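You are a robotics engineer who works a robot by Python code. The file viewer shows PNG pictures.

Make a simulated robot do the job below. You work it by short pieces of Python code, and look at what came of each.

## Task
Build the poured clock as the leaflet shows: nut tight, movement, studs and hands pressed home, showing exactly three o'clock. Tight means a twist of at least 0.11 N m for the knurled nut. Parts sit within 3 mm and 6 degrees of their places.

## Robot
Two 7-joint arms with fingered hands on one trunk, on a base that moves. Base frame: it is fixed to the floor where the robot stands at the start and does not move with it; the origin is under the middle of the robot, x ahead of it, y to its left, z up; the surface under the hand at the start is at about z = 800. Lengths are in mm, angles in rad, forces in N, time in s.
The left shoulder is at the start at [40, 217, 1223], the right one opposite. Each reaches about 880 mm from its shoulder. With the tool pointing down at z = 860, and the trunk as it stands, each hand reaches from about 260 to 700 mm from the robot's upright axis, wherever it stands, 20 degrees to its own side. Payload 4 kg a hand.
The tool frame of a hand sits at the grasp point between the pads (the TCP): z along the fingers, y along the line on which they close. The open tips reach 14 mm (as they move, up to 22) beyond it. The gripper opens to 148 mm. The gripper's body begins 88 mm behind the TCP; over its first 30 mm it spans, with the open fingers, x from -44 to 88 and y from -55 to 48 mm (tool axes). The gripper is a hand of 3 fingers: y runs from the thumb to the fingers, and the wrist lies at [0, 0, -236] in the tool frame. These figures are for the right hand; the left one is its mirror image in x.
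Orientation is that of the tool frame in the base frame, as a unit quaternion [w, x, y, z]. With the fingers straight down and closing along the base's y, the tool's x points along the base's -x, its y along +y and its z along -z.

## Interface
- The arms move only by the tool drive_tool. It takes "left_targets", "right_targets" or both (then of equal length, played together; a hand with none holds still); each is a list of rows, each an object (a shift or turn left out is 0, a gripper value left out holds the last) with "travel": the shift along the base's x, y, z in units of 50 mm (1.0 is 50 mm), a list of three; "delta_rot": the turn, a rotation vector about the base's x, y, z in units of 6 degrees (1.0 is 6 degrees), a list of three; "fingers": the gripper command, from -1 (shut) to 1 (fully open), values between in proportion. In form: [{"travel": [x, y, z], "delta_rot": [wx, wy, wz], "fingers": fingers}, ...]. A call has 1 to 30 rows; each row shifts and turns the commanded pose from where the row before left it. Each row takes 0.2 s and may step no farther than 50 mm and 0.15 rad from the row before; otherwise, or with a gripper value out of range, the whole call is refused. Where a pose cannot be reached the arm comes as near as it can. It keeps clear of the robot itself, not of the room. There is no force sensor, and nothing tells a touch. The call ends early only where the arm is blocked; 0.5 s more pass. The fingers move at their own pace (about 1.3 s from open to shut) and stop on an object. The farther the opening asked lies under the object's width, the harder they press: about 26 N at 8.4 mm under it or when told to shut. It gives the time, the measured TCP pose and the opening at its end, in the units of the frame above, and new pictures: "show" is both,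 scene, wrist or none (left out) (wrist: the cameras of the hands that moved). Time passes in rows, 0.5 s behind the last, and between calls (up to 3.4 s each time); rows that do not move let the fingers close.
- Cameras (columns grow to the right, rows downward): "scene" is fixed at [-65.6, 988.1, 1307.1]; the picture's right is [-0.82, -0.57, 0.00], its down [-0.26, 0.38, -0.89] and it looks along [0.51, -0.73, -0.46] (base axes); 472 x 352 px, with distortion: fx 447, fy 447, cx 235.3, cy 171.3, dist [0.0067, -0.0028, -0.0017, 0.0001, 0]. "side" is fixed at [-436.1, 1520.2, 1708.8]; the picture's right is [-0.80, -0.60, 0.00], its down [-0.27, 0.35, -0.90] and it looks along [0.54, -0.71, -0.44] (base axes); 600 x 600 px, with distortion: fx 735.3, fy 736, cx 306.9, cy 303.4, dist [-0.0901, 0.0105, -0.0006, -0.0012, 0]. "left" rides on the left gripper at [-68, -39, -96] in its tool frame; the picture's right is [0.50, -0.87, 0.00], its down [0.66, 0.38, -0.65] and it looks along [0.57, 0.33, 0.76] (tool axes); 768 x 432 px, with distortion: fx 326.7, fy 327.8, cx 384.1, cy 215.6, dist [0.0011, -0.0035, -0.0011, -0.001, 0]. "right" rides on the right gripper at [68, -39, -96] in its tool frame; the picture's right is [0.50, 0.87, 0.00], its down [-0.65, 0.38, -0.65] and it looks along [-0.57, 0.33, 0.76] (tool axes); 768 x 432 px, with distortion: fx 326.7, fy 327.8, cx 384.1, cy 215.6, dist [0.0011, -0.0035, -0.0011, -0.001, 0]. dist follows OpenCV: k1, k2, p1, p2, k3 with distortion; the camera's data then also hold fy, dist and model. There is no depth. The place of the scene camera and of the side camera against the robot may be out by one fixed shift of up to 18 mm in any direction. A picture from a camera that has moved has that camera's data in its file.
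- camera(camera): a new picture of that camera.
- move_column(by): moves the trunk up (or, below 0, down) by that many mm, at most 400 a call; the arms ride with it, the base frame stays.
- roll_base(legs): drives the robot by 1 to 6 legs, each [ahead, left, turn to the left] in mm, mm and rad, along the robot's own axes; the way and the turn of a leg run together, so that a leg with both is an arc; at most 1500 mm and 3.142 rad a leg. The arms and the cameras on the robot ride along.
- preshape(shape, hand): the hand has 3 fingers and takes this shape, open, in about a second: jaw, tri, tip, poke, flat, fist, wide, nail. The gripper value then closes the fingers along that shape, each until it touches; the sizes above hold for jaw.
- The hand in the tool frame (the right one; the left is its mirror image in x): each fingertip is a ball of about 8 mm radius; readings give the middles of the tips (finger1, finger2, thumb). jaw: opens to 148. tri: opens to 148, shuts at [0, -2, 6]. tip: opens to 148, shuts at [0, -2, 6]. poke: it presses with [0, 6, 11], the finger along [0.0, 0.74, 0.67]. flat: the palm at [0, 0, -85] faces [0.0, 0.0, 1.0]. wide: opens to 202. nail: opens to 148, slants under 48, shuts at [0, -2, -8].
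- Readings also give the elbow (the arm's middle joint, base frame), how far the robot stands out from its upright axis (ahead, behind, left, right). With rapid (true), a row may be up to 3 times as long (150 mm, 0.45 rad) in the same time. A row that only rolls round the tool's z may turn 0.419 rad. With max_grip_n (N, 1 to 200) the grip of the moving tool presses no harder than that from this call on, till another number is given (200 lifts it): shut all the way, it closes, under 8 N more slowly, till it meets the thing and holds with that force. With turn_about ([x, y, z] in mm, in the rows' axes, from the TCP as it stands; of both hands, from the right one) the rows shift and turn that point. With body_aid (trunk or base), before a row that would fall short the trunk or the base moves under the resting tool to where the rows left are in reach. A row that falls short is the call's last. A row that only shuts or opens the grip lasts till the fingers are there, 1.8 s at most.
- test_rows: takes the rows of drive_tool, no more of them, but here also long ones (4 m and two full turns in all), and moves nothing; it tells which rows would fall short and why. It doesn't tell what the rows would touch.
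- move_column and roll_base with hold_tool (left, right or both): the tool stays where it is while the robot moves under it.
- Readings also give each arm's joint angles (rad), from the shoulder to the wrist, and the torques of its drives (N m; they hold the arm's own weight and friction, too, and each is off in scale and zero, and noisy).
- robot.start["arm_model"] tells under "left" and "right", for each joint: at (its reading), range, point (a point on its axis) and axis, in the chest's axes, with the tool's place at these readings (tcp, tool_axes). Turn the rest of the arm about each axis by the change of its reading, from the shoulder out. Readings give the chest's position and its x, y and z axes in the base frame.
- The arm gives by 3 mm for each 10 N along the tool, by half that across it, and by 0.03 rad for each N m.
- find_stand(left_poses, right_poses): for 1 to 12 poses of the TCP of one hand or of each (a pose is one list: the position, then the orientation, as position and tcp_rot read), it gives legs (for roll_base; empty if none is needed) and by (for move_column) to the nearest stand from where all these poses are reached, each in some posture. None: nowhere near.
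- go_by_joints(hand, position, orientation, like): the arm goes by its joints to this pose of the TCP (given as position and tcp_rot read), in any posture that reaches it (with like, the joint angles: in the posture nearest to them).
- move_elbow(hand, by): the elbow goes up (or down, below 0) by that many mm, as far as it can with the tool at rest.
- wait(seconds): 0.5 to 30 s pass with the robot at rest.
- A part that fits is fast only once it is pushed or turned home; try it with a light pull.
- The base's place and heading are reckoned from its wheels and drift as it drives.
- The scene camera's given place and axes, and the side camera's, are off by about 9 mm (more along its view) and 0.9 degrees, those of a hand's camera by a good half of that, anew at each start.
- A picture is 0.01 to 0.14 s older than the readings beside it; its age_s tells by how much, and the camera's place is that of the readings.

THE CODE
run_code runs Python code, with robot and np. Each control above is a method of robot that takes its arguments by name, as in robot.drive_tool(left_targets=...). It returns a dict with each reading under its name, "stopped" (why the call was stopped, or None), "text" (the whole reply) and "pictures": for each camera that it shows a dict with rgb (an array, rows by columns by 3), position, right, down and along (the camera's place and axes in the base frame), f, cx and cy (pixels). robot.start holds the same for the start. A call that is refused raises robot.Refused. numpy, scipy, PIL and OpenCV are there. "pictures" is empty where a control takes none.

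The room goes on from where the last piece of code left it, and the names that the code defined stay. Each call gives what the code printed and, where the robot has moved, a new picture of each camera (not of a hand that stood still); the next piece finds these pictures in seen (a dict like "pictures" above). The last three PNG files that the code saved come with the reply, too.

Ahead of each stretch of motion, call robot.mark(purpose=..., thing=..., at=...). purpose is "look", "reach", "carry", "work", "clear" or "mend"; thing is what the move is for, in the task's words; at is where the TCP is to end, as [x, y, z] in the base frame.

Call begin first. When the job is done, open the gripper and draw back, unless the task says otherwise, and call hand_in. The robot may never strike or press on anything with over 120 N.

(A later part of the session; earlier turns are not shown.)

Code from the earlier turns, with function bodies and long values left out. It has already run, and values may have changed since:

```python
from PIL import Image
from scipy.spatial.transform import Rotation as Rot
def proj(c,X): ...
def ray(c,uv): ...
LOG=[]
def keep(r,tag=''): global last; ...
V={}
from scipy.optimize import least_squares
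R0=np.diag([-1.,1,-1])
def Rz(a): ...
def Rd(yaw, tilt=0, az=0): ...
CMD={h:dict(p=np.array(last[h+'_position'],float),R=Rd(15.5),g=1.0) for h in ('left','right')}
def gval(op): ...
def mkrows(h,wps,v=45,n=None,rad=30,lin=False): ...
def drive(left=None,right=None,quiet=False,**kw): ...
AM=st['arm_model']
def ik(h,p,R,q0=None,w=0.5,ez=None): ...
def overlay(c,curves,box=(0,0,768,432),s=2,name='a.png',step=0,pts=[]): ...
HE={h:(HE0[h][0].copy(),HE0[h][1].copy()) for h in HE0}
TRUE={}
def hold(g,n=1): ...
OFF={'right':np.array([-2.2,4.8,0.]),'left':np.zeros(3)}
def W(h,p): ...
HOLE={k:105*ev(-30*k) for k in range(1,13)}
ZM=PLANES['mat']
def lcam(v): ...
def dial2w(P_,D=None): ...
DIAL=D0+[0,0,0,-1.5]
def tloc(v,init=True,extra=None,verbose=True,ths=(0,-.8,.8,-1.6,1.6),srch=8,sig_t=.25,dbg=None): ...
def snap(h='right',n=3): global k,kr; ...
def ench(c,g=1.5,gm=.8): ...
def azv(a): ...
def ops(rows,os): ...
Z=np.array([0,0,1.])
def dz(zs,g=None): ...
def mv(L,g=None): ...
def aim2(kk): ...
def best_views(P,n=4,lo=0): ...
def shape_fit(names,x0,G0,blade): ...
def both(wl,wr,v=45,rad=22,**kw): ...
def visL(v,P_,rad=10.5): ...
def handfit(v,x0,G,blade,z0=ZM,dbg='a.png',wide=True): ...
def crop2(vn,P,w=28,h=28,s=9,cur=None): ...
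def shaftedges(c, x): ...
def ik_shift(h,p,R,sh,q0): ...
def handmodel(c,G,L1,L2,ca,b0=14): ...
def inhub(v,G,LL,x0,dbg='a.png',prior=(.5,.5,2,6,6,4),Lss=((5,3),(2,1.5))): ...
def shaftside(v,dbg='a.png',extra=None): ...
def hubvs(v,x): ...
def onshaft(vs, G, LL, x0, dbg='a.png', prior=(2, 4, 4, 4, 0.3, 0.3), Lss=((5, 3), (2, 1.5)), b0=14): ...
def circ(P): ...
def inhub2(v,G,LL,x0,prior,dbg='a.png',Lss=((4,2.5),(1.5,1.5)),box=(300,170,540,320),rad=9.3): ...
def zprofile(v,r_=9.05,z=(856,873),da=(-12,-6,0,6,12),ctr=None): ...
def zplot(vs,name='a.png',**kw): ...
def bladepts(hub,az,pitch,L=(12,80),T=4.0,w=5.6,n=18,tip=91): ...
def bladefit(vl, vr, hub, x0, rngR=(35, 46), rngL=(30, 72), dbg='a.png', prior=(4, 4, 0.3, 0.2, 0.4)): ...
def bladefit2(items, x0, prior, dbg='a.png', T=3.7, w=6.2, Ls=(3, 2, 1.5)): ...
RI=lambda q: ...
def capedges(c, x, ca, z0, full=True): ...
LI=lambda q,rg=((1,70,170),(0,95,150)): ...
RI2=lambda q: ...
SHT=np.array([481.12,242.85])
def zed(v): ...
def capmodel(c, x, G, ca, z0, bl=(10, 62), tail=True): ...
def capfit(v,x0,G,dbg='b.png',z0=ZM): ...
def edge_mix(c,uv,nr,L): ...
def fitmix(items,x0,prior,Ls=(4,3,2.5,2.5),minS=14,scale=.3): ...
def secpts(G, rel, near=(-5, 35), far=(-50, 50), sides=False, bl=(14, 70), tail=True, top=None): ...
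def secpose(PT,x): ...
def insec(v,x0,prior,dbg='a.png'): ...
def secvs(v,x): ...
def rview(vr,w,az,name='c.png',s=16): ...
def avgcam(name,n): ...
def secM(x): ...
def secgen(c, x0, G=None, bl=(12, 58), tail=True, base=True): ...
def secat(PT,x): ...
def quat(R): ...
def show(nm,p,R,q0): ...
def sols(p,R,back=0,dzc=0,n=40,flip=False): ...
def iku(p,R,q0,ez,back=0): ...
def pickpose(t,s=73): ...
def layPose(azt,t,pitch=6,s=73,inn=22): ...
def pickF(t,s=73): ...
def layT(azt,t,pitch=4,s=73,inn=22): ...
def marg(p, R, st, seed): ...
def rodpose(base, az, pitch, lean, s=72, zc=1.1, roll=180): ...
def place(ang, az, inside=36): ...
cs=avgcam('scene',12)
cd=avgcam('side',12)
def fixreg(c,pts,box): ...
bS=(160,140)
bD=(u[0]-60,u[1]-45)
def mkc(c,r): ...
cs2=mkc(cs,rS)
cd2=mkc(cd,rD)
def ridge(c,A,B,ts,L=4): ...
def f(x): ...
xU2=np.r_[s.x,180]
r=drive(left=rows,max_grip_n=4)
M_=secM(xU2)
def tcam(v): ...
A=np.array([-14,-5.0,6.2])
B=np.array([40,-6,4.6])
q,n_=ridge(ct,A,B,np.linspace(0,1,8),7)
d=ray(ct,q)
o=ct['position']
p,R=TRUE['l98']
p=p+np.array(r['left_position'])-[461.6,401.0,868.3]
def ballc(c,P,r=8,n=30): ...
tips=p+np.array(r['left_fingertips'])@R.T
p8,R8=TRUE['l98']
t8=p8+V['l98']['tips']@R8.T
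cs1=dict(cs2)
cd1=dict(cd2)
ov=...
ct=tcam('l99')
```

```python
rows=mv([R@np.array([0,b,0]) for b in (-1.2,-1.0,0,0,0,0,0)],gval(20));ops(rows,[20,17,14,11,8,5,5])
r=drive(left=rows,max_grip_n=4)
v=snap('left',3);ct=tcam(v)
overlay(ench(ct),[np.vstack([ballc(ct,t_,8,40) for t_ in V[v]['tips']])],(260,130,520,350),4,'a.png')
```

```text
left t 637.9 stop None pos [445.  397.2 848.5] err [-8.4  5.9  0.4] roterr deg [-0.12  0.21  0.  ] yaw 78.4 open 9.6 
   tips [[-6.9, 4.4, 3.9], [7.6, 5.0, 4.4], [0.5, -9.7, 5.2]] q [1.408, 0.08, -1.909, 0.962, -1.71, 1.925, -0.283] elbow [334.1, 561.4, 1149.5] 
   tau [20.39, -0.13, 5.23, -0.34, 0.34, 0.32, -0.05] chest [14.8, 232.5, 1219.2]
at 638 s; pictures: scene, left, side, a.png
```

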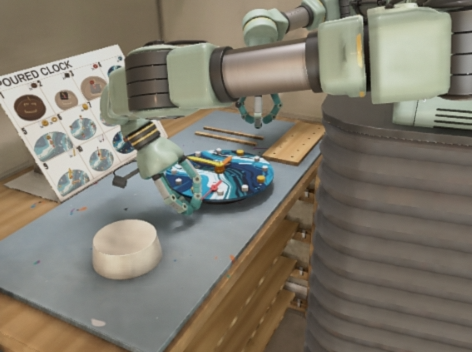

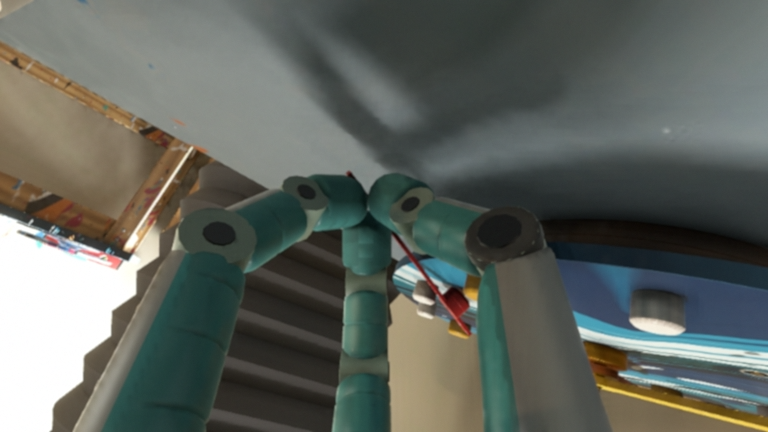

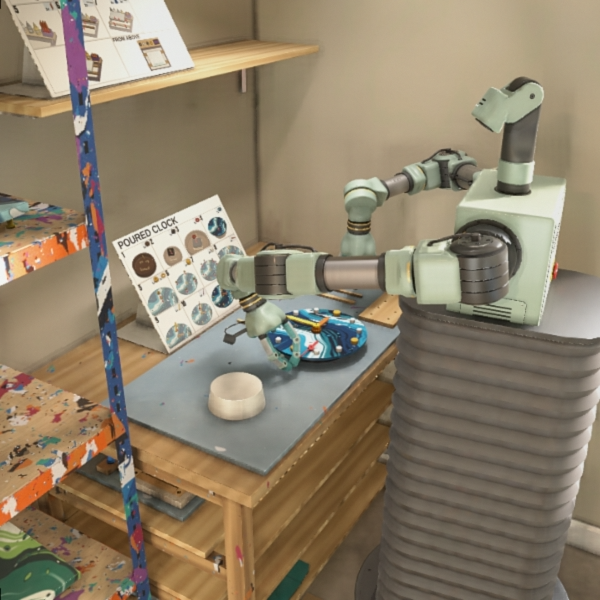

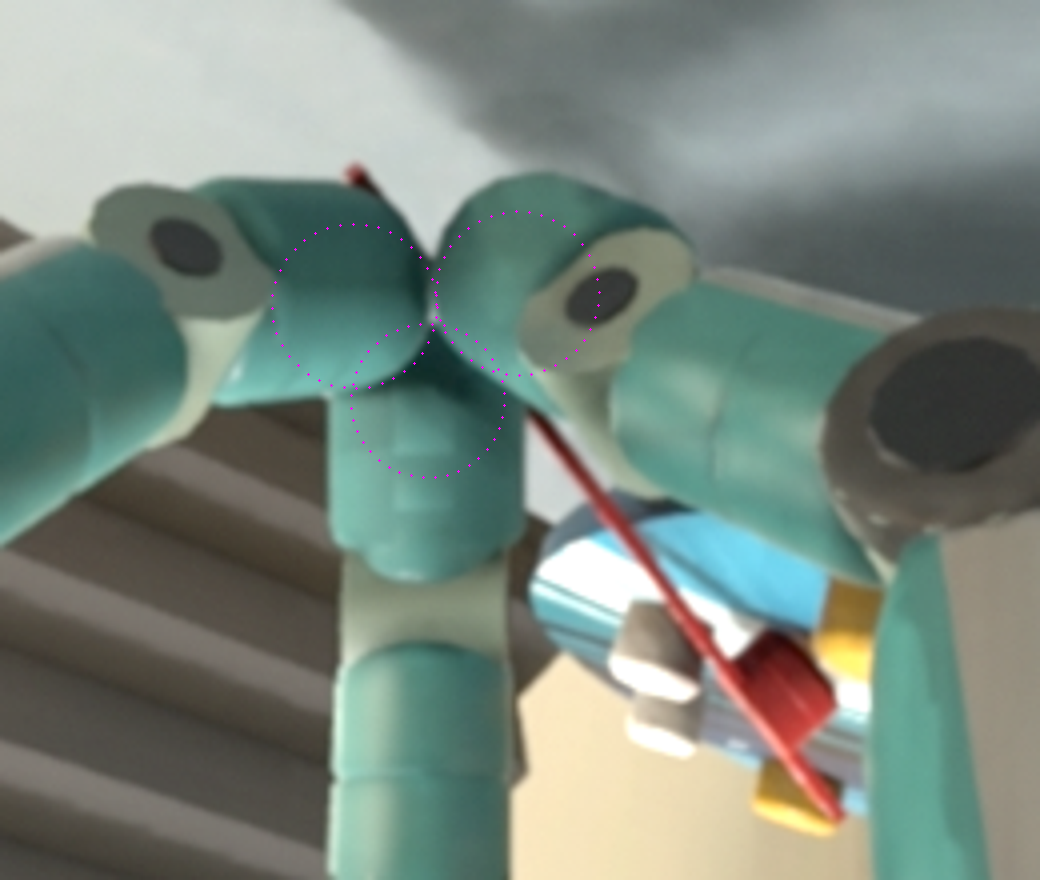

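```python
cl=lcam(v)
# local frame: tool z down, tool x -> -X ; cap lies at tool +x => local -X ; blade az 0
def rodfit(v,x0,prior=(3,2,2,3,3,25),G=None,name='a.png',bl=(12,52),box=None):
    cl=lcam(v);x=np.array(x0,float)
    for it in range(2):
        PT=secgen(cl,x,G=G,bl=bl);x,inf=fitmix([(cl,lambda y:secat(PT,y))],x,prior,Ls=(4,3,2.5,2.5) if it==0 else (2.5,2))
    print(v,x.round(2),inf['n'],round(inf['med'],2),round(inf['inl'],2),inf['sd'].round(2));M_=secM(x)
    sg=-x[0]/M_[0,0];print(' s at pinch %.1f'%sg,'rod in tool',[(R0.T@(x[:3]+M_@[sg+a,0,1.]) ).round(2) for a in (-7,7)],'cap axis (tool)',(R0.T@M_[:,2]).round(3))
    u=proj(cl,x[:3])[0].astype(int)
    if name: overlay(ench(cl),inf['cur'][0],box or (u[0]-70,u[1]-75,u[0]+40,u[1]+40),8,name)
    return x
for ro in (113,-113):
    M_=secM([0,0,0,0,0,ro]);print(ro,(R0.T@M_[:,2]).round(2))
xL=rodfit(v,[-75,-2.5,-5,0,0,113])
```

```text
113 [ 0.   -0.92  0.39]
-113 [0.   0.92 0.39]
l100 [-71.75  -4.65  -1.9   17.3   31.62 119.95] 56 0.17 0.86 [1.19 0.34 0.83 1.33 2.06 0.77]
 s at pinch 88.3 rod in tool [array([ 5.68, 15.02, 44.92]), array([-5.7 , 18.56, 52.26])] cap axis (tool) [-0.008 -0.905  0.425]
at 638 s; pictures: a.png
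```

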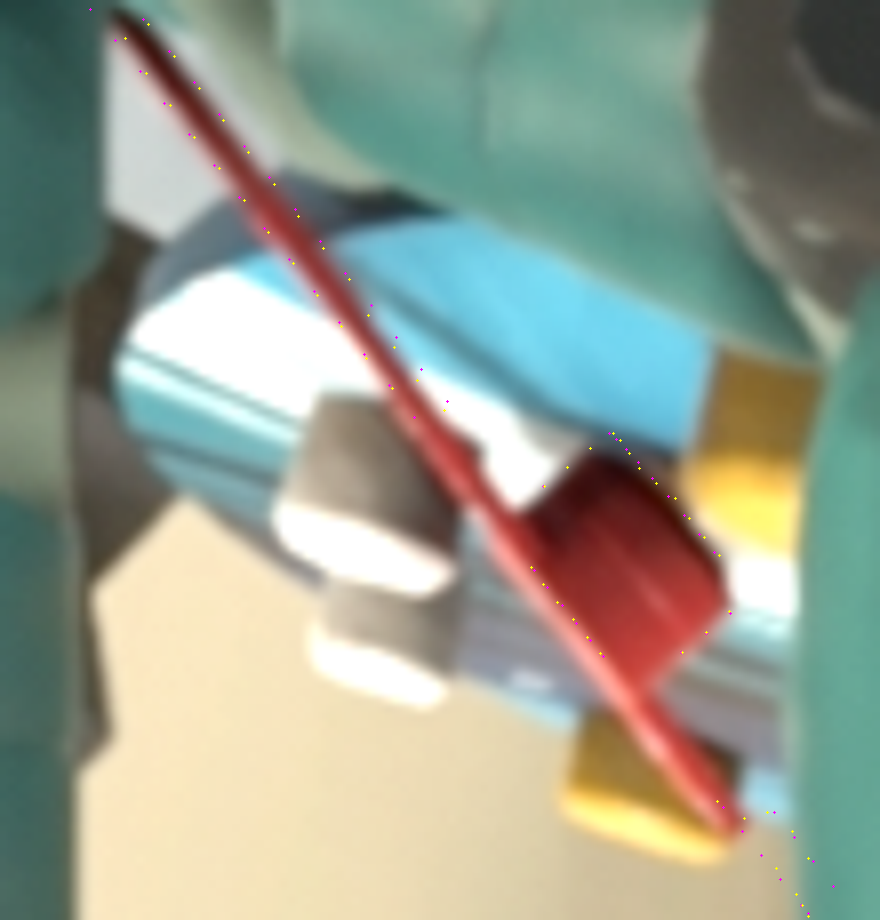

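```python
def rodline(v,y0=-2.5,verbose=True,xs=(22,58)):
    ct=tcam(v);A=np.array([xs[0],-4.5,5.8]);B=np.array([xs[1],-4.5,5.8]);q,n_=ridge(ct,A,B,np.linspace(0,1,7),8)
    d=ray(ct,q);o=ct['position'];P_=o+d*((5.8-o[2])/d[:,2:]);Q_=o+d*((y0-o[1])/d[:,1:2])
    print('at z=5.8',P_[:,:2].round(1).tolist());print('at y0',Q_[:,[0,2]].round(1).tolist())
rodline(v)
ct=tcam(v);o=ct['position']
for nm,q in (('tip',(260+355/4-.5,130+170/4-.5)),('tail',(260+838/4-.5,130+818/4-.5)),('base',(260+757/4-.5,130+720/4-.5))):
    d=ray(ct,np.array([q]))[0];print(nm,(o+d*(5.8-o[2])/d[2]).round(1),(o+d*(-2.5-o[1])/d[1]).round(1))
cs2['rgb']=avgcam('scene',10)['rgb'];cd2['rgb']=avgcam('side',10)['rgb']
p=TRUE['l98'][0]+np.array(r['left_position'])-[461.6,401.0,868.3];tips=p+np.array(r['left_fingertips'])@R.T
ov=[overlay(ench(c_,1.3,.9),[proj(c_,[p+R@[s_,-2.5,5.8] for s_ in range(-20,100,6)]),np.vstack([ballc(c_,t_) for t_ in tips[:2]]),ballc(c_,tips[2])],(b_[0]+16,b_[1]+36,b_[0]+66,b_[1]+81),16,None) for c_,b_ in ((cs2,bS),(cd2,bD))]
Image.fromarray(np.hstack(ov)).save('a.png')
```

```text
at z=5.8 [[22.5, -2.9], [28.5, -3.1], [34.5, -3.0], [40.4, -3.4], [46.7, -2.9], [52.7, -2.9], [58.6, -3.1]]
at y0 [[23.3, 6.7], [29.8, 7.2], [35.7, 7.0], [42.6, 7.8], [47.6, 6.6], [53.8, 6.7], [60.4, 7.2]]
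tip [-19.   -3.5   5.8] [-17.9  -2.5   8.1]
tail [109.1  -2.9   5.8] [110.9  -2.5   6.8]
base [80.1 -2.1  5.8] [79.  -2.5  5. ]
at 638 s; pictures: a.png
```

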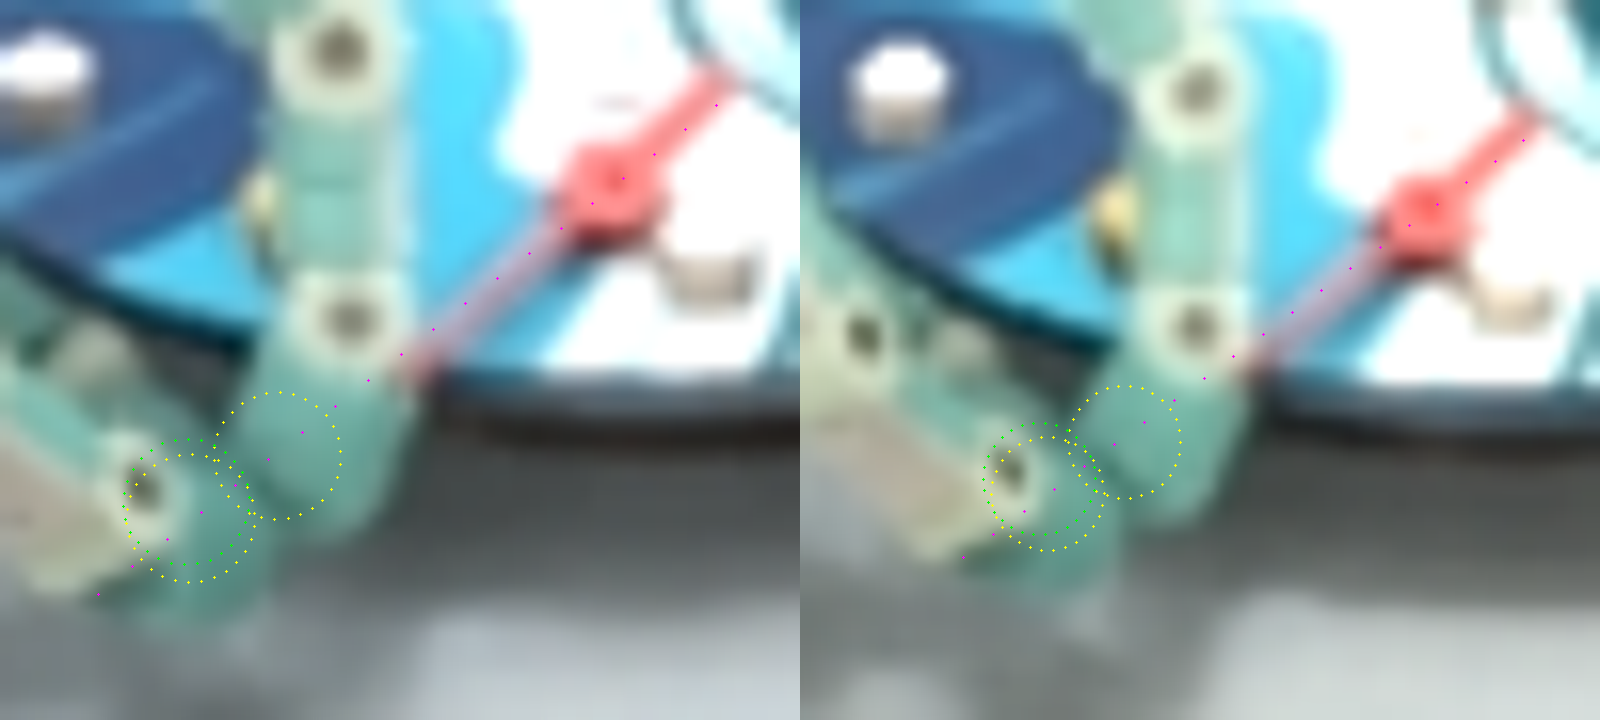

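```python
v=snap('left',3);rodline(v)
print(np.abs(V[v]['rgb'].astype(float)-V['l100']['rgb']).mean())
print([t for t,_ in LOG[-12:]],[ (q['t'],q.get('left_opening'),q.get('left_fingertips')) for t,q in LOG[-12:]])
```

```text
at z=5.8 [[22.5, -2.9], [28.5, -3.1], [34.5, -3.0], [40.4, -3.4], [46.6, -2.9], [52.7, -2.9], [58.6, -3.1]]
at y0 [[23.3, 6.7], [29.8, 7.2], [35.7, 7.0], [42.6, 7.8], [47.6, 6.6], [53.8, 6.8], [60.3, 7.2]]
0.8709671585648148
['drive', 'drive', 'drive', 'drive', 'drive', 'drive', 'drive', 'drive', 'preshape', 'drive', 'drive', 'drive'] [(613.1, 15.2, [[-12.4, 6.7, -9.4], [12.4, 6.8, -9.3], [-0.4, -15.0, -9.1]]), (615.0, 25.0, [[-18.1, 9.7, -8.9], [17.1, 9.9, -8.8], [0.8, -20.9, -8.0]]), (618.7, 25.3, [[-18.1, 9.7, -8.9], [18.5, 9.7, -7.6], [0.8, -20.9, -8.0]]), (619.9, 25.3, [[-18.1, 9.7, -8.9], [18.5, 9.7, -7.6], [0.8, -20.9, -8.0]]), (622.7, 13.1, [[-11.9, 6.9, -9.5], [9.7, 7.1, -10.3], [-0.5, -14.1, -9.1]]), (623.8, 13.1, [[-11.8, 5.7, -9.2], [9.7, 7.1, -10.3], [-0.5, -14.1, -9.1]]), (628.5, 8.4, [[-10.1, 6.4, -8.4], [11.4, 6.5, -8.6], [0.0, -12.2, -8.7]]), (630.1, 8.4, [[-10.1, 6.4, -8.4], [11.4, 6.5, -8.6], [0.0, -12.2, -8.7]]), (631.0, 137.1, [[-68.0, 40.3, 6.6], [68.8, 41.1, 7.0], [0.2, -77.6, 7.7]]), (633.6, 34.9, [[-17.4, 10.2, 5.2], [16.7, 10.0, 3.8], [-0.2, -26.4, 4.7]]), (635.4, 23.6, [[-18.7, 9.7, 5.2], [17.8, 10.2, 6.0], [0.0, -20.1, 5.7]]), (637.9, 9.6, [[-6.9, 4.4, 3.9], [7.6, 5.0, 4.4], [0.5, -9.7, 5.2]])]
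at 638 s; pictures: none, as the robot has not moved
```

```python
STD=[(dial2w(np.r_[HOLE[k_][:2],0])[:2],10. if k_%3==0 else 7.2) for k_ in range(1,13)]
def fpts(r0,shape='jaw'):
    L=[]
    prof=[(r0,5.5,9.),(r0+13,-12,11.),(r0+29,-42,12.),(r0+25,-85,13.)] if shape=='jaw' else [(r0,-8,8.5),(r0+19,-19,11),(r0+36,-48,12),(r0+25,-85,13)]
    for a in (30,150,270):
        for (ra,za,wa),(rb,zb,wb) in zip(prof[:-1],prof[1:]):
            for u_ in np.linspace(0,1,6): L.append(np.r_[(ra+(rb-ra)*u_)*azv(a)[:2],za+(zb-za)*u_,wa+(wb-wa)*u_])
    return np.array(L)
def cyld(P_,c,r,z0,z1):
    a=np.linalg.norm(P_[:,:2]-c,axis=1)-r;b=np.maximum(P_[:,2]-z1,z0-P_[:,2]);return np.where((a>0)|(b>0),np.hypot(np.maximum(a,0),np.maximum(b,0)),np.maximum(a,b))
def obst(P_,dial=True):
    D=[cyld(P_,c_,r_,848,857) for c_,r_ in STD]+[cyld(P_,np.array(SHT),14,848,875)]
    for az_,L_,hw,z0,z1 in ((5.6,91,6.5,865,869),(-84,62,7,859,864)):
        q=(P_-np.r_[SHT,0])@Rz(az_);e=np.c_[np.maximum(np.maximum(q[:,0]-L_,-q[:,0]),0),np.maximum(np.abs(q[:,1])-hw,0),np.maximum(np.maximum(q[:,2]-z1,z0-q[:,2]),0)];D.append(np.linalg.norm(e,axis=1))
    if dial: D+=[cyld(P_,DIAL[:2],125,838,848.23),P_[:,2]-ZM]
    return np.min(D,0)
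def fclear(p,R,r0,shape='jaw',dial=True):
    F=fpts(r0,shape);return (obst(p+F[:,:3]@R.T,dial)-F[:,3]).min()
GP2=np.array([0,-2.6,7.]);SG=77
def rodp(base,az,pitch,lean):
    M_=secM([0,0,0,az,pitch,0]);a=M_[:,0];f=azv(az-90);dn=np.cross(f,a);dn*=-np.sign(dn[2]);z=np.sin(np.radians(lean))*f+np.cos(np.radians(lean))*dn;R=np.c_[-a,np.cross(z,-a),z]
    return np.array(base)+SG*a-R@GP2,R
print(AM['left']['range'])
res=[]
for az in (35,42,50,58):
  for gx in np.arange(470,545,3):
    for gy in np.arange(290,345,3):
        b=np.array([gx,gy,853.3])
        if np.linalg.norm(b[:2]-DIAL[:2])>100: continue
        rod=b+np.linspace(-25,95,40)[:,None]*azv(az);rc=obst(rod,False).min()
        if rc<8: continue
        p_,R_=rodp(b,az,-4,68);fc=min(fclear(p_,R_,9.3),fclear(p_,R_,16),fclear(p_-15*R_[:,2],R_,18))
        if fc<3: continue
        g=[fclear(np.r_[b[:2],849.],Rd(az+o_),20,'nail',False) for o_ in (0,60)]
        res.append((az,gx,gy,rc,fc,*g))
res=np.array(res);sc_=np.minimum(np.minimum(res[:,3]-4,res[:,4]),res[:,5:].max(1))
for az in (35,42,50,58):
    m=np.where(res[:,0]==az)[0];m=m[np.argsort(-sc_[m])[:3]]
    for i in m:
        p_,R_=rodp(np.r_[res[i,1:3],853.3],az,-4,68);q_,e_,el=ik('left',W('left',p_),R_,w=.05);print(res[i].round(1),p_.round(0),q_.round(2),round(e_,2),el.round(0))
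```

```text
[[-1.15192, 2.96706], [-0.40143, 2.56563], [-2.56563, 2.56563], [0.03491, 2.51327], [-2.86234, 2.86234], [-2.86234, 2.86234], [-3.00197, 3.00197]]
[ 35.  536.  308.   12.6   5.9   5.4  -6.7] [595. 358. 859.] [ 0.77  0.35 -1.    1.25 -1.55  0.69 -1.32] 0.0 [211. 620. 984.]
[ 35.  533.  311.   16.8   7.    4.9  -6.3] [592. 361. 859.] [ 0.77  0.36 -1.    1.26 -1.55  0.69 -1.32] 0.0 [208. 624. 984.]
[ 35.  536.  311.   15.    8.5   4.5  -6.7] [595. 361. 859.] [ 0.77  0.36 -0.99  1.24 -1.55  0.69 -1.33] 0.0 [211. 621. 985.]
[ 42.  485.  329.   11.3   6.3   3.5  -8.5] [537. 386. 859.] [ 0.76  0.59 -1.21  1.6  -1.79  0.34 -0.72] 0.0 [ 163.  686. 1001.]
[ 42.  485.  326.    9.    3.4   3.5  -8.5] [537. 383. 859.] [ 0.77  0.58 -1.22  1.6  -1.81  0.33 -0.69] 0.0 [ 165.  685. 1002.]
[ 42.  536.  308.   15.2   3.3   3.7  -5.1] [588. 365. 859.] [ 0.79  0.43 -1.13  1.39 -1.7   0.44 -0.92] 0.0 [199. 643. 991.]
[ 50.  491.  329.   11.3   8.6   6.   -8.5] [535. 393. 859.] [ 0.59  0.55 -1.    1.7  -2.36  0.47 -0.32] 0.0 [133. 667. 964.]
[ 50.  491.  326.    9.3   5.7   6.7  -8.5] [535. 390. 859.] [ 0.58  0.54 -0.99  1.7  -2.37  0.47 -0.31] 0.0 [133. 664. 962.]
[ 50.  494.  329.    9.    9.2   6.5  -8. ] [538. 393. 859.] [ 0.6   0.54 -1.    1.69 -2.35  0.46 -0.32] 0.0 [136. 666. 965.]
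[ 58.  494.  329.   12.4   9.3   7.1  -8.1] [528. 398. 859.] [ 0.42  0.47 -0.8   1.79 -2.72  0.63 -0.18] 0.0 [103. 635. 927.]
[ 58.  494.  326.   10.9   6.3   7.   -6.8] [528. 395. 859.] [ 0.42  0.46 -0.81  1.8  -2.73  0.63 -0.17] 0.0 [103. 633. 926.]
[ 58.  497.  329.    9.9   9.6   6.2  -7.4] [531. 398. 859.] [ 0.43  0.47 -0.81  1.78 -2.71  0.62 -0.18] 0.0 [105. 635. 928.]
at 638 s; pictures: none, as the robot has not moved
```

```python
pN=TRUE['l98'][0]+np.array(last['left_position'])-[461.6,401.0,868.3];OFF['left']=pN-CMD['left']['p'];print('OFF',OFF['left'])
RN=CMD['left']['R'];b0=pN+RN@(GP2+[SG,0,0]);print('base now',b0)
def path(keys): return [(W('left',rodp(*k_)[0]),rodp(*k_)[1],None) for k_ in keys]
def pathclear(poses,r0=9.3):
    out=[]
    for p_,R_,g_ in poses:
        p_=p_+OFF['left'];b=p_+R_@(GP2+[SG,0,0]);rod=b-np.linspace(-25,95,30)[:,None]*R_[:,0];cap=b+R_@np.array([0,-.92,.39])*5
        out.append((fclear(p_,R_,r0),obst(rod).min()-2,obst(cap[None])[0]-8))
    return np.array(out)
for lean,azf,bf in ((70,35,(533,311)),(75,35,(533,311)),(70,42,(486,328))):
    mid=np.r_[(np.array(bf)+b0[:2])/2+[0,3]]
    keys=[(np.r_[b0[:2],b0[2]+14],81.8,12.5,-30),(np.r_[mid,884],(82+azf)/2+6,4,5),(np.r_[np.array(bf)+[-6,2],880],azf+6,0,lean-20),(np.r_[bf,866],azf,-2,lean)]
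    rows,poses=mkrows('left',path(keys),v=46,rad=40);print(len(rows));print(pathclear(poses).round(0).T)
    t_=robot.test_rows(left_targets=rows);print(t_['text'][:900])
```

```text
OFF [-6.50380662  6.35476352  0.65496459]
base now [434.71245339 321.80254143 858.22071976]
16
[[19. 20. 20. 22. 25. 27. 27. 27. 26. 27. 27. 28. 26. 21. 17. 15.]
 [13. 14. 12. 16. 21. 26. 25. 23. 23. 23. 23. 24. 24. 22. 17. 15.]
 [10. 15. 19. 20. 23. 25. 28. 29. 29. 27. 26. 26. 24. 19. 15. 13.]]
every row is in reach
left fingertips at the last pose, as now bent (base frame): [[597.0, 362.0, 863.0], [586.0, 355.0, 861.0], [594.0, 353.0, 875.0]]
17
[[19. 20. 20. 22. 25. 27. 27. 27. 26. 26. 26. 27. 27. 24. 19. 15. 14.]
 [13. 14. 12. 15. 20. 26. 26. 24. 23. 23. 23. 24. 24. 24. 22. 17. 15.]
 [10. 15. 19. 20. 22. 25. 28. 29. 29. 28. 27. 26. 26. 24. 20. 16. 14.]]
every row is in reach
left fingertips at the last pose, as now bent (base frame): [[597.0, 362.0, 862.0], [586.0, 354.0, 861.0], [594.0, 354.0, 875.0]]
16
[[19. 22. 24. 27. 30. 32. 31. 30. 29. 28. 28. 27. 24. 20. 15. 13.]
 [13. 16. 16. 17. 20. 22. 23. 24. 24. 24. 24. 23. 21. 18. 14. 12.]
 [ 9. 14. 19. 19. 19. 19. 21. 22. 22. 22. 22. 21. 19. 17. 15. 13.]]
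every row is in reach
left fingertips at the last pose, as now bent (base frame): [[543.0, 387.0, 863.0], [533.0, 378.0, 861.0], [542.0, 378.0, 875.0]]
at 638 s; pictures: scene, side
```

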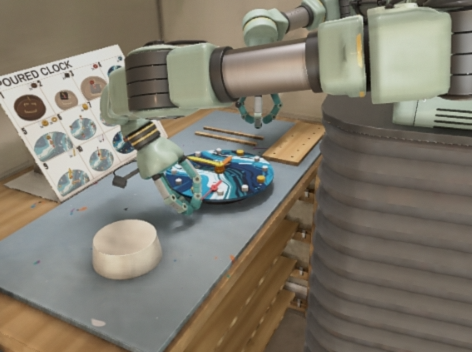

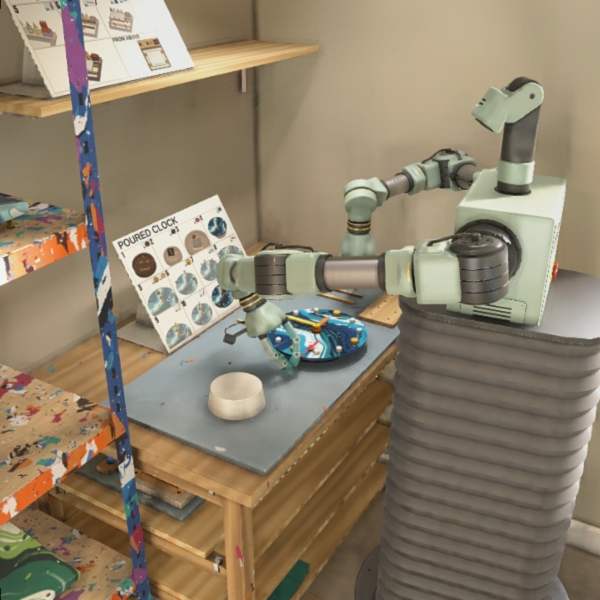

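```python
robot.mark(purpose='mend',thing='second hand',at=(CMD['left']['p']+[0,0,14]).round(1).tolist())
G5=gval(5)
r=drive(left=dz([3,6,5],G5),max_grip_n=4)
v=snap('left',2);rodline(v);ct=tcam(v)
a=overlay(ench(ct),[np.vstack([ballc(ct,t_,8,40) for t_ in V[v]['tips']])],(320,150,520,370),5,'a.png')
```

```text
left t 639.1 stop None pos [445.  398.  862.1] err [-8.4  6.7  0. ] roterr deg [-0.12  0.21  0.  ] yaw 78.4 open 8.5 
   tips [[-6.9, 4.4, 3.9], [6.7, 4.7, 4.5], [0.2, -9.3, 4.1]] q [1.435, 0.091, -1.904, 0.99, -1.705, 1.941, -0.274] elbow [334.5, 566.6, 1160.0] 
   tau [20.68, -0.63, 5.21, -0.63, 0.4, 0.43, -0.1] chest [14.8, 232.5, 1219.2]
at z=5.8 [[23.2, -0.7], [28.2, -4.0], [33.8, -5.2], [39.2, -6.5], [46.3, -3.7], [51.1, -6.7], [56.1, -8.8]]
at y0 [[19.6, 1.8], [31.5, 9.3], [40.3, 12.4], [49.9, 15.9], [49.6, 8.7], [63.4, 16.2], [76.5, 22.4]]
at 639 s; pictures: scene, left, side, a.png
```

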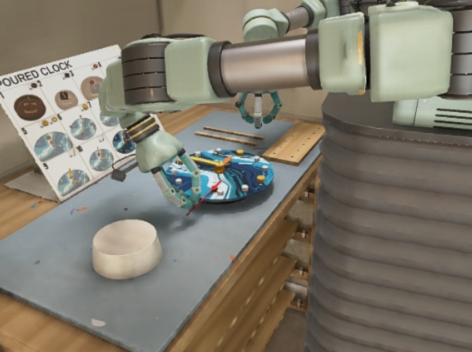

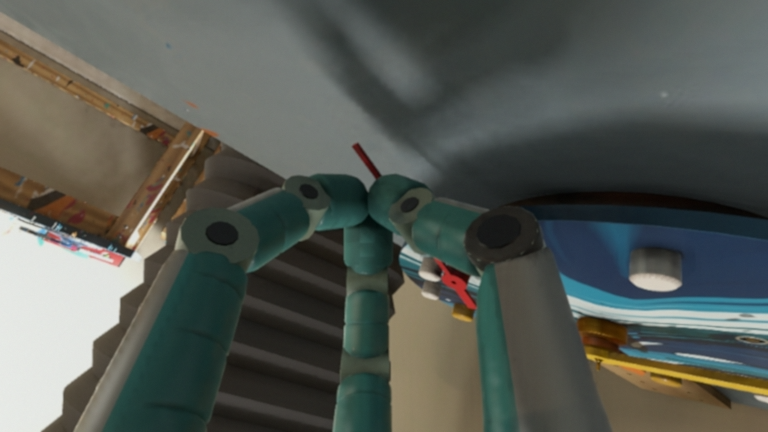

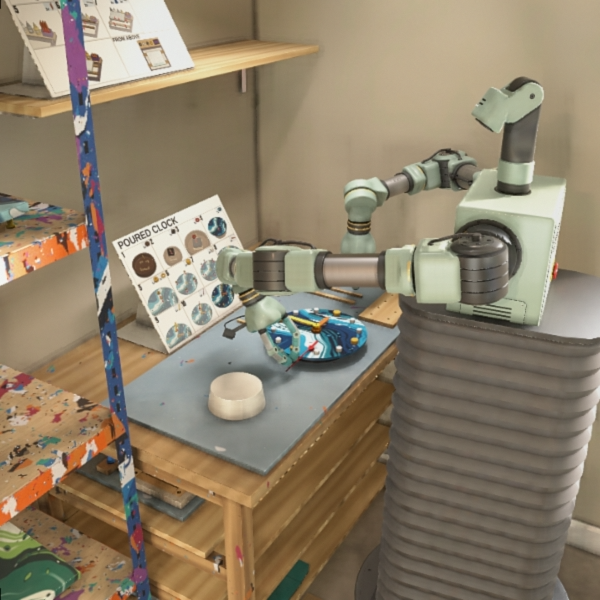

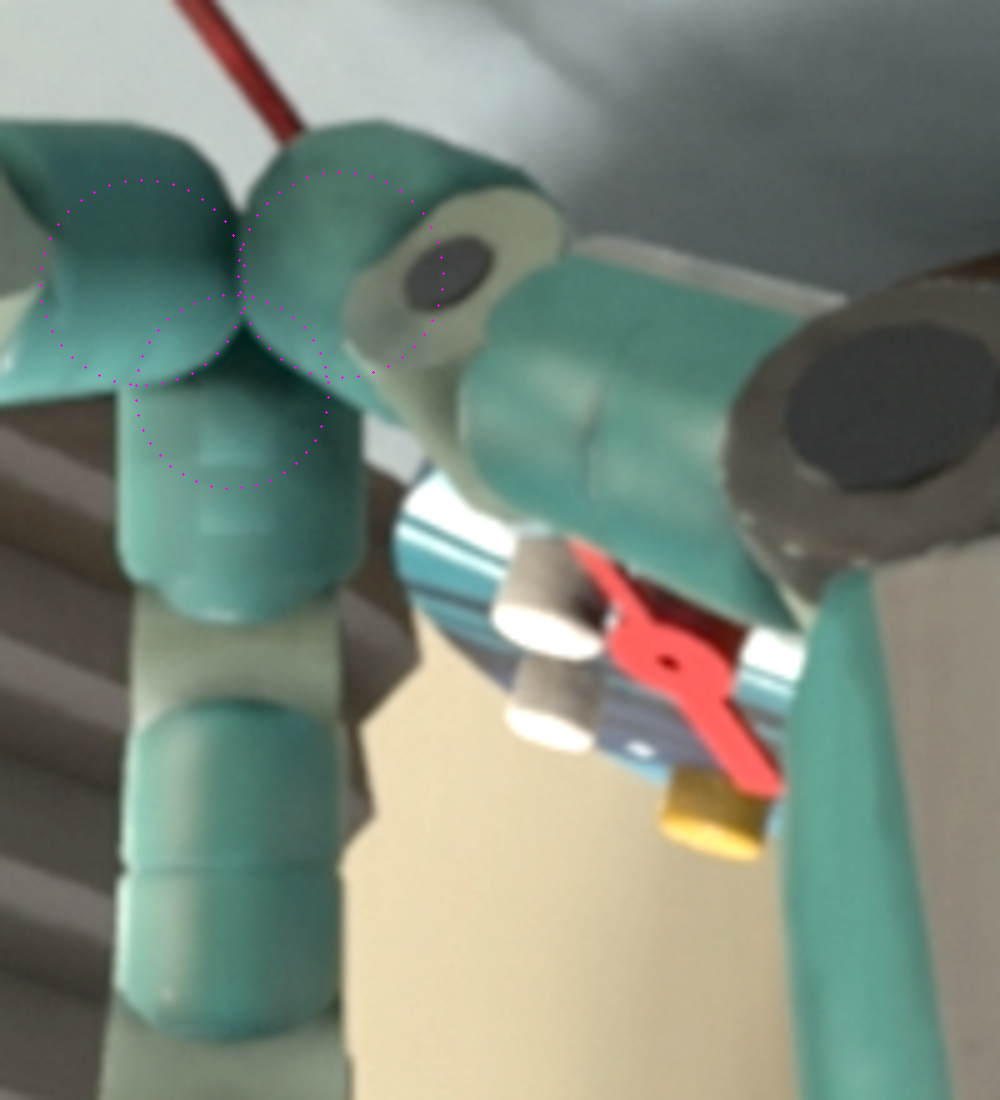

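```python
seenk=set()
for t,q in LOG:
    for h in ('left','right'):
        o=q.get(h+'_opening')
        if o is not None and o<17:
            T_=np.array(q[h+'_fingertips']);key=(h,round(o),round(T_[:,2].mean()/3))
            if key in seenk: continue
            seenk.add(key);print(h,q['t'],o,np.linalg.norm(T_[:,:2],axis=1).round(1),T_[:,2])
print(last['text'][:2500])
```

```text
right 23.8 7.6 [ 8.8  4.3 13.1] [4.8 4.1 4.6]
right 28.8 8.4 [ 8.1  4.3 13.1] [5.8 4.1 4.6]
right 33.0 9.1 [ 8.2  4.3 12.3] [3.6 4.1 3.9]
right 34.4 8.6 [ 7.7  4.3 12.8] [5.1 4.1 4.8]
left 87.4 15.5 [14.4 16.7 16.9] [-7.9 -8.1 -7.9]
right 179.2 15.4 [14.  15.3 15.5] [-10.2  -8.9  -9.8]
right 184.2 14.5 [13.8 13.6 14.6] [-9.5 -8.8 -9. ]
right 202.0 13.4 [15.5 13.3 13.8] [-9.2 -7.9 -9.4]
right 205.3 12.3 [15.5 13.3 13.7] [-9.2 -7.9 -7.8]
right 221.0 15.5 [13.3 13.6 15.3] [-10.   -9.1  -8.1]
right 247.6 10.3 [11.8 11.5 12.8] [-8.9 -9.4 -9.4]
right 252.3 9.4 [11.2 11.1 12.7] [-9.3 -9.1 -7.7]
right 253.0 7.6 [11.2 11.4 12.1] [-9.3 -8.3 -8.4]
right 272.3 11.4 [13.2 11.9 11.6] [-10.1  -8.7  -9.2]
right 332.1 0.0 [7.1 7.9 8.5] [-7.7 -6.9 -7. ]
right 336.8 0.0 [3.8 5.6 5.9] [-8.8 -9.  -9.3]
right 367.5 6.8 [ 7.8 10.2  9.5] [-10.3 -11.   -9.7]
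right 369.6 4.2 [8.  8.7 9.5] [-8.4 -8.9 -9.7]
right 406.7 14.5 [14.1 15.3 15.1] [6.1 6.1 6.2]
right 430.0 16.0 [ 9.6 12.  13.3] [3.2 4.3 5. ]
right 437.1 0.0 [6.7 6.9 7.1] [6.2 5.6 6.2]
right 466.1 16.9 [17.  17.  15.8] [5.6 5.4 6.2]
left 550.2 15.0 [14.4 15.3 15.4] [-8.8 -9.2 -9.1]
left 554.7 13.7 [14.9 15.3 15.7] [-9.1 -9.2 -7.8]
left 564.1 13.4 [13.6 15.  13.3] [-8.2 -9.  -8.6]
left 628.5 8.4 [12.  13.1 12.2] [-8.4 -8.6 -8.7]
left 637.9 9.6 [8.2 9.1 9.7] [3.9 4.4 5.2]
left 639.1 8.5 [8.2 8.2 9.3] [3.9 4.5 4.1]
t: 639.1
left_position: [445.0, 398.0, 862.1]
left_tcp_rot: [-0.25, -0.607, 0.744, 0.126]
left_opening: 8.5
left_shape: jaw
left_fingertips: [[-6.9, 4.4, 3.9], [6.7, 4.7, 4.5], [0.2, -9.3, 4.1]]
left_joint angles: [1.435, 0.091, -1.904, 0.99, -1.705, 1.941, -0.274]
left_joint torques: [20.68, -0.63, 5.21, -0.63, 0.4, 0.43, -0.1]
left_elbow: [334.5, 566.6, 1160.0]
right_position: [502.4, 41.0, 897.5]
right_tcp_rot: [-0.001, -0.706, 0.709, 0.0]
right_opening: 24.2
right_shape: nail
right_fingertips: [[17.5, 9.7, -7.9], [-17.8, 10.2, -8.4], [0.0, -19.7, -8.4]]
right_joint angles: [1.391, 1.079, -1.606, 2.028, -2.276, 1.735, 0.703]
right_joint torques: [12.36, 0.98, 6.73, 0.33, 0.02, -0.04, 0.27]
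right_elbow: [372.0, -196.2, 1181.9]
left joints allow a turn about the tool's z of: [2.618, -3.316]
trunk travel left (down, up): [-392.0, 114.0]
robot x, y, heading: [10.9, 246.1, 0.27]
stands out: [651.0, 276.0, 286.0, 606.0]
chest position: [14.8, 232.5, 1219.2]
chest axes: [[0.9637, 0.2671, -0.0043], [-0.267, 0.9636, 0.0127], [0.0076, -0.0111, 0.9999]]
at 639 s; pictures: none, as the robot has not moved
```

```python
cs3=dict(cs2);cd3=dict(cd2);cs3['rgb']=avgcam('scene',10)['rgb'];cd3['rgb']=avgcam('side',10)['rgb']
M_=secM(xU2);A=xU2[:3]+M_@[0,0,.75];B=xU2[:3]+M_@[100,0,.75];ts=np.array([-.2,-.15,.14,.2,.26,.32,.38,.44,.5,.6,.7,.8,.88])
for nm,cc in (('rest',(cs1,cd1)),('pinch',(cs2,cd2)),('now',(cs3,cd3))):
    for c_ in cc:
        q,n_=ridge(c_,A,B,ts,L=4);J=(proj(c_,[A+(B-A)*.7+R[:,2]])[0]-proj(c_,[A+(B-A)*.7])[0])@n_;Jy=(proj(c_,[A+(B-A)*.7+R[:,1]])[0]-proj(c_,[A+(B-A)*.7])[0])@n_
        print(nm,(((q-proj(c_,A+(B-A)*ts[:,None]))@n_)/J).round(1),'Jy/Jz %.2f'%(Jy/J))
p=TRUE['l98'][0]+np.array(last['left_position'])-[461.6,401.0,868.3];tips=p+np.array(last['left_fingertips'])@R.T
ov=[overlay(ench(c_,1.3,.9),[proj(c_,A+(B-A)*np.linspace(-.25,.95,25)[:,None]),np.vstack([ballc(c_,t_) for t_ in tips[:2]]),ballc(c_,tips[2])],(b_[0]+16,b_[1]+36,b_[0]+66,b_[1]+81),16,None) for c_,b_ in ((cs3,bS),(cd3,bD))]
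Image.fromarray(np.hstack(ov)).save('a.png')
tloc('l102');print(p)
```

```text
rest [-0.6 -0.6  0.3  0.1  0.3  0.4  0.8  0.6  0.1  0.5  0.6  0.8  0.9] Jy/Jz 0.25
rest [-0.1 -0.2  0.6  0.3  0.5  0.7  1.1  0.9  0.5  0.7  0.9  0.8  0.8] Jy/Jz 0.29
pinch [ 0.9  1.1  2.2  2.4  2.9  3.4  3.3 -3.5  5.8 -8.4  2.1 -5.1 -4.5] Jy/Jz 0.25
pinch [ 1.3  1.5  2.8  3.   3.6  3.7  1.  -4.9 -4.8 -8.2  4.  -4.2 -5.2] Jy/Jz 0.29
now [0.5 0.8 3.1 3.3 3.7 4.7 5.2 4.9 5.7 6.  6.6 4.7 8.2] Jy/Jz 0.25
now [0.7 0.9 3.5 3.6 4.4 5.2 5.5 5.5 6.3 6.6 5.3 2.7 6.5] Jy/Jz 0.29
l102 blocks 16 ncc 0.90 rms 0.41 tcp [446.71 395.75 860.16] corr [ 1.98 -2.25 -1.58 -0.14  0.08 -0.92] sd [0.77 2.44 1.1 ] yaw 77.43 tilt [-30.28  -6.21]
[446.89739965 398.40789141 862.3425343 ]
at 639 s; pictures: a.png
```

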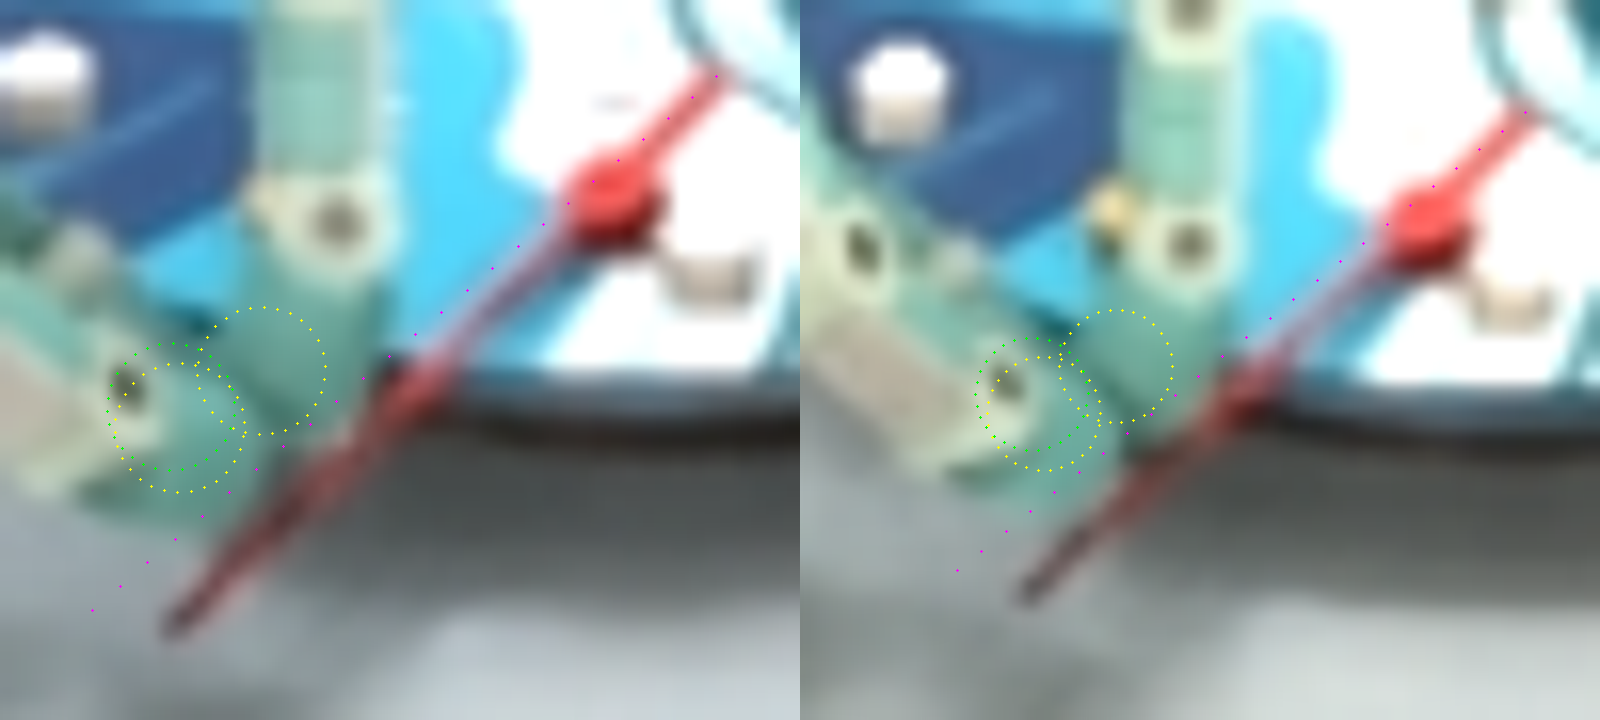

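```python
def restpose(xy,az,rim=125):
    # upside down, cap edge on the dial and blade on the rim
    pt=13.
    for _ in range(6):
        w=np.array(xy)-DIAL[:2];b=azv(az)[:2];t=-w@b+np.sqrt((w@b)**2-w@w+rim**2);c_,s_=np.cos(np.radians(pt)),np.sin(np.radians(pt))
        zb=DIAL[2]+9.18*c_+6.85*s_;pt=np.degrees(np.arctan((zb-1.5/c_-DIAL[2])/t))
    return np.r_[xy,zb,az,pt,180]
print(restpose(xU2[:2],xU2[3]).round(2),xU2)
def lineres(x,obs):
    M_=secM(x);L=[]
    for c_,q,n_,sg in obs:
        a,b=proj(c_,[x[:3]+M_@[0,0,.75],x[:3]+M_@[95,0,.75]]);t_=(b-a)/np.linalg.norm(b-a);nn=np.array([-t_[1],t_[0]]);nn*=np.sign(nn@n_);L.append((q-a)@nn/sg)
    return np.concatenate(L)
ts=np.array([-.2,-.15,.14,.2,.26,.32,.44,.5,.6,.7,.8,.88])
def getobs(x,cs_):
    M_=secM(x);A=x[:3]+M_@[0,0,.75];B=x[:3]+M_@[100,0,.75];return [(c_,*ridge(c_,A,B,ts,L=3),.3) for c_ in cs_]
out={}
for nm,cc,x in (('rest',(cs1,cd1),xU2),('now',(cs3,cd3),restpose([437,325],89))):
    for it in range(2):
        ob=getobs(x,cc);s=least_squares(lambda y:np.r_[lineres(restpose(y[:2],y[2]),ob),(y[1]-324.8)/.3],x[[0,1,3]],loss='soft_l1');x=restpose(s.x[:2],s.x[2])
    out[nm]=x;print(nm,x.round(2),s.fun.round(1))
pt=lambda x,s_:x[:3]+secM(x)@[s_,0,.75]
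p99=TRUE['l98'][0]+np.array([443.9,398.1,847.8])-[461.6,401.0,868.3]
print('rest in l99 tool',R.T@(pt(out['rest'],76)-p99),'now in present tool',R.T@(pt(out['now'],76)-p),R.T@(pt(out['now'],0)-p))
ct=tcam('l102');xn=out['now']
overlay(ench(ct),[proj(ct,[R.T@(pt(xn,s_)-p) for s_ in range(-24,96,4)])],(320,120,520,330),5,'a.png')
```

```text
[438.27 324.8  858.78  82.97  13.83 180.  ] [438.26998274 324.79557332 858.87179424  82.97070254  13.43799924
 180.        ]
rest [438.4  324.8  858.79  83.45  13.87 180.  ] [ 0.5  0.4 -0.2  0.1 -0.   0.1 -0.1  0.4  0.1  0.2  0.   0.  -0.1 -0.
 -0.5 -0.2 -0.2 -0.3 -0.2  0.  -0.1 -0.1  0.   0.1  0. ]
now [435.59 324.8  858.86  87.8   14.82 180.  ] [ 0.1  0.2 -0.2  0.   0.3  0.2  0.  -0.1 -0.1  0.4  0.2 -0.  -0.   0.1
 -0.4  0.1  0.2 -0.1 -0.2 -0.5 -0.4 -0.1  0.   0.2 -0. ]
rest in l99 tool [-1.36393316 -5.01367273  6.44937236] now in present tool [-3.45512022 -4.64509268 24.45169537] [ 71.98427288 -10.49001731  17.32885714]
at 639 s; pictures: a.png
```

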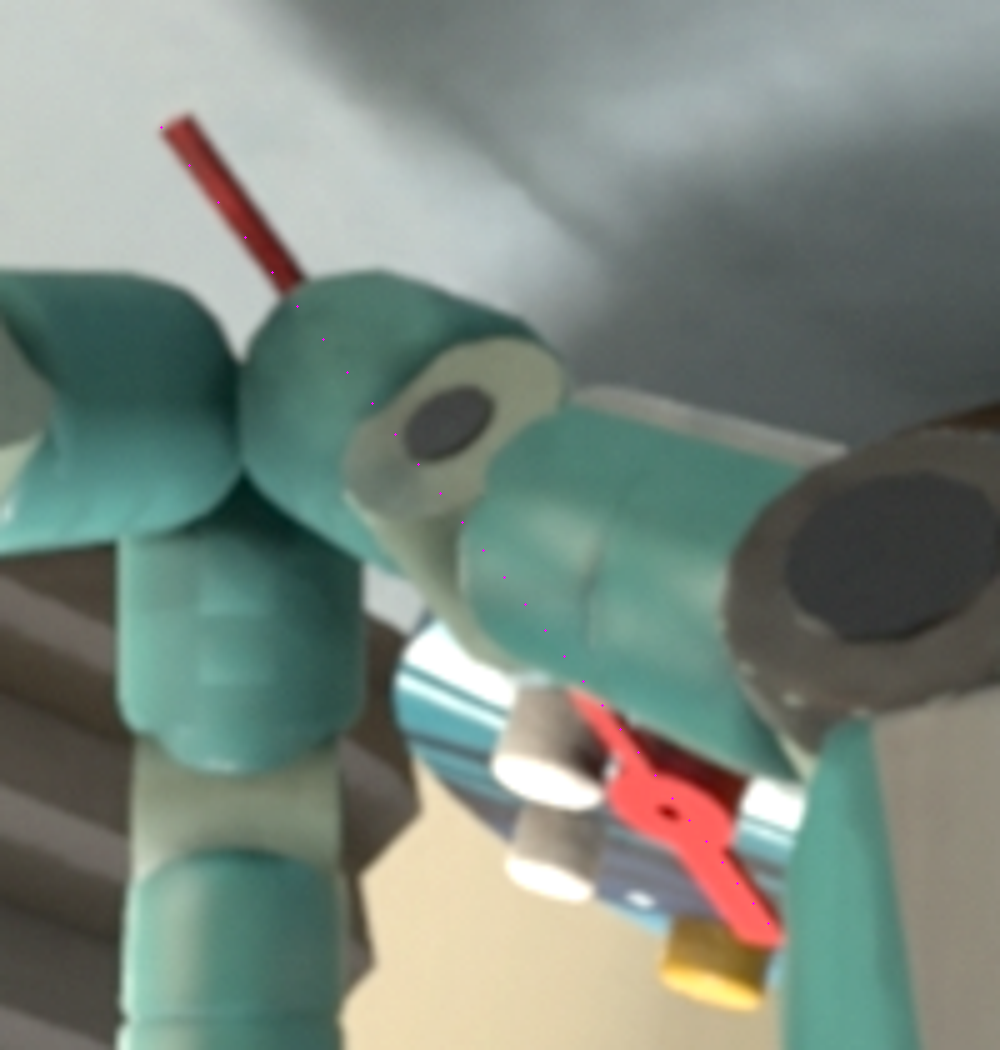

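```python
OFF['left']=p+R@np.array([0,1.2,0])-CMD['left']['p']
xn=out['now'].copy();xn[1]-=.7
GPT=np.array([0,-3.1,4.5]);pP,RP=rodpose(xn[:3],xn[3],xn[4],-33,72,.75)
dR=R@CMD['left']['R'].T;RPc=dR.T@RP;print('dR',np.degrees(Rot.from_matrix(dR).as_rotvec()).round(2),pP,fclear(pP,RP,19))
rows,poses=mkrows('left',[(W('left',pP-11*RP[:,2]),RPc,gval(22)),(W('left',pP),RPc,gval(22))],n=5,rad=4);ops(rows,[22]*5)
rows=hold(gval(22))+rows
for p_,R_,g_ in poses: print((R_.T@(pt(xn,72)-p_-OFF['left'])).round(1))
t_=robot.test_rows(left_targets=rows);print(t_['text'][:300])
if 'every row' in t_['text']:
    robot.mark(purpose='mend',thing='second hand',at=W('left',pP).round(1).tolist())
    r=drive(left=rows,max_grip_n=30)
    v=snap('left',3);ct=tcam(v)
    A=np.array([-14,-3.5,4.5]);B=np.array([40,-3.5,4.5]);q,n_=ridge(ct,A,B,np.linspace(0,1,8),8)
    d=ray(ct,q);o=ct['position'];print((o+d*((4.5-o[2])/d[:,2:])).round(2))
    overlay(ench(ct),[np.vstack([ballc(ct,t_,8,40) for t_ in V[v]['tips']]),proj(ct,[[s_,-3.1,4.5] for s_ in range(-20,96,4)])],(280,140,520,350),5,'a.png')
```

```text
dR [ 0.05  0.28 -0.82] [438.1680651  394.86322741 844.99789213] 9.734792267640273
[ 0.8 -5.7 22.9]
[ 0.4 -4.7 20.3]
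[ 0.  -3.6 17.1]
[-0.  -3.  10.6]
[-0.  -3.1  4.5]
every row is in reach
left fingertips at the last pose, as now bent (base frame): [[432.0, 399.0, 841.0], [432.0, 386.0, 844.0], [443.0, 390.0, 836.0]]
left t 641.5 stop None pos [436.9 393.4 841.9] err [-8.8  6.  -2.3] roterr deg [ 0.37  0.39 -0.1 ] yaw 84.2 open 21.6 
   tips [[-16.4, 9.9, 6.2], [16.1, 8.6, 5.9], [0.0, -19.6, 5.7]] q [1.372, 0.105, -1.88, 0.941, -1.669, 1.929, -0.236] elbow [327.9, 568.3, 1138.9] 
   tau [20.06, 0.18, 5.48, 0.04, 0.34, 0.26, 0.0] chest [14.8, 232.5, 1219.2]
[[-13.57  -1.3    4.5 ]
 [ -5.75  -1.12   4.5 ]
 [  2.07  -0.97   4.5 ]
 [  9.89  -0.82   4.5 ]
 [ 17.71  -0.7    4.5 ]
 [ 25.46  -0.82   4.5 ]
 [ 33.38  -0.45   4.5 ]
 [ 41.24  -0.3    4.5 ]]
at 641 s; pictures: scene, left, side, a.png
```

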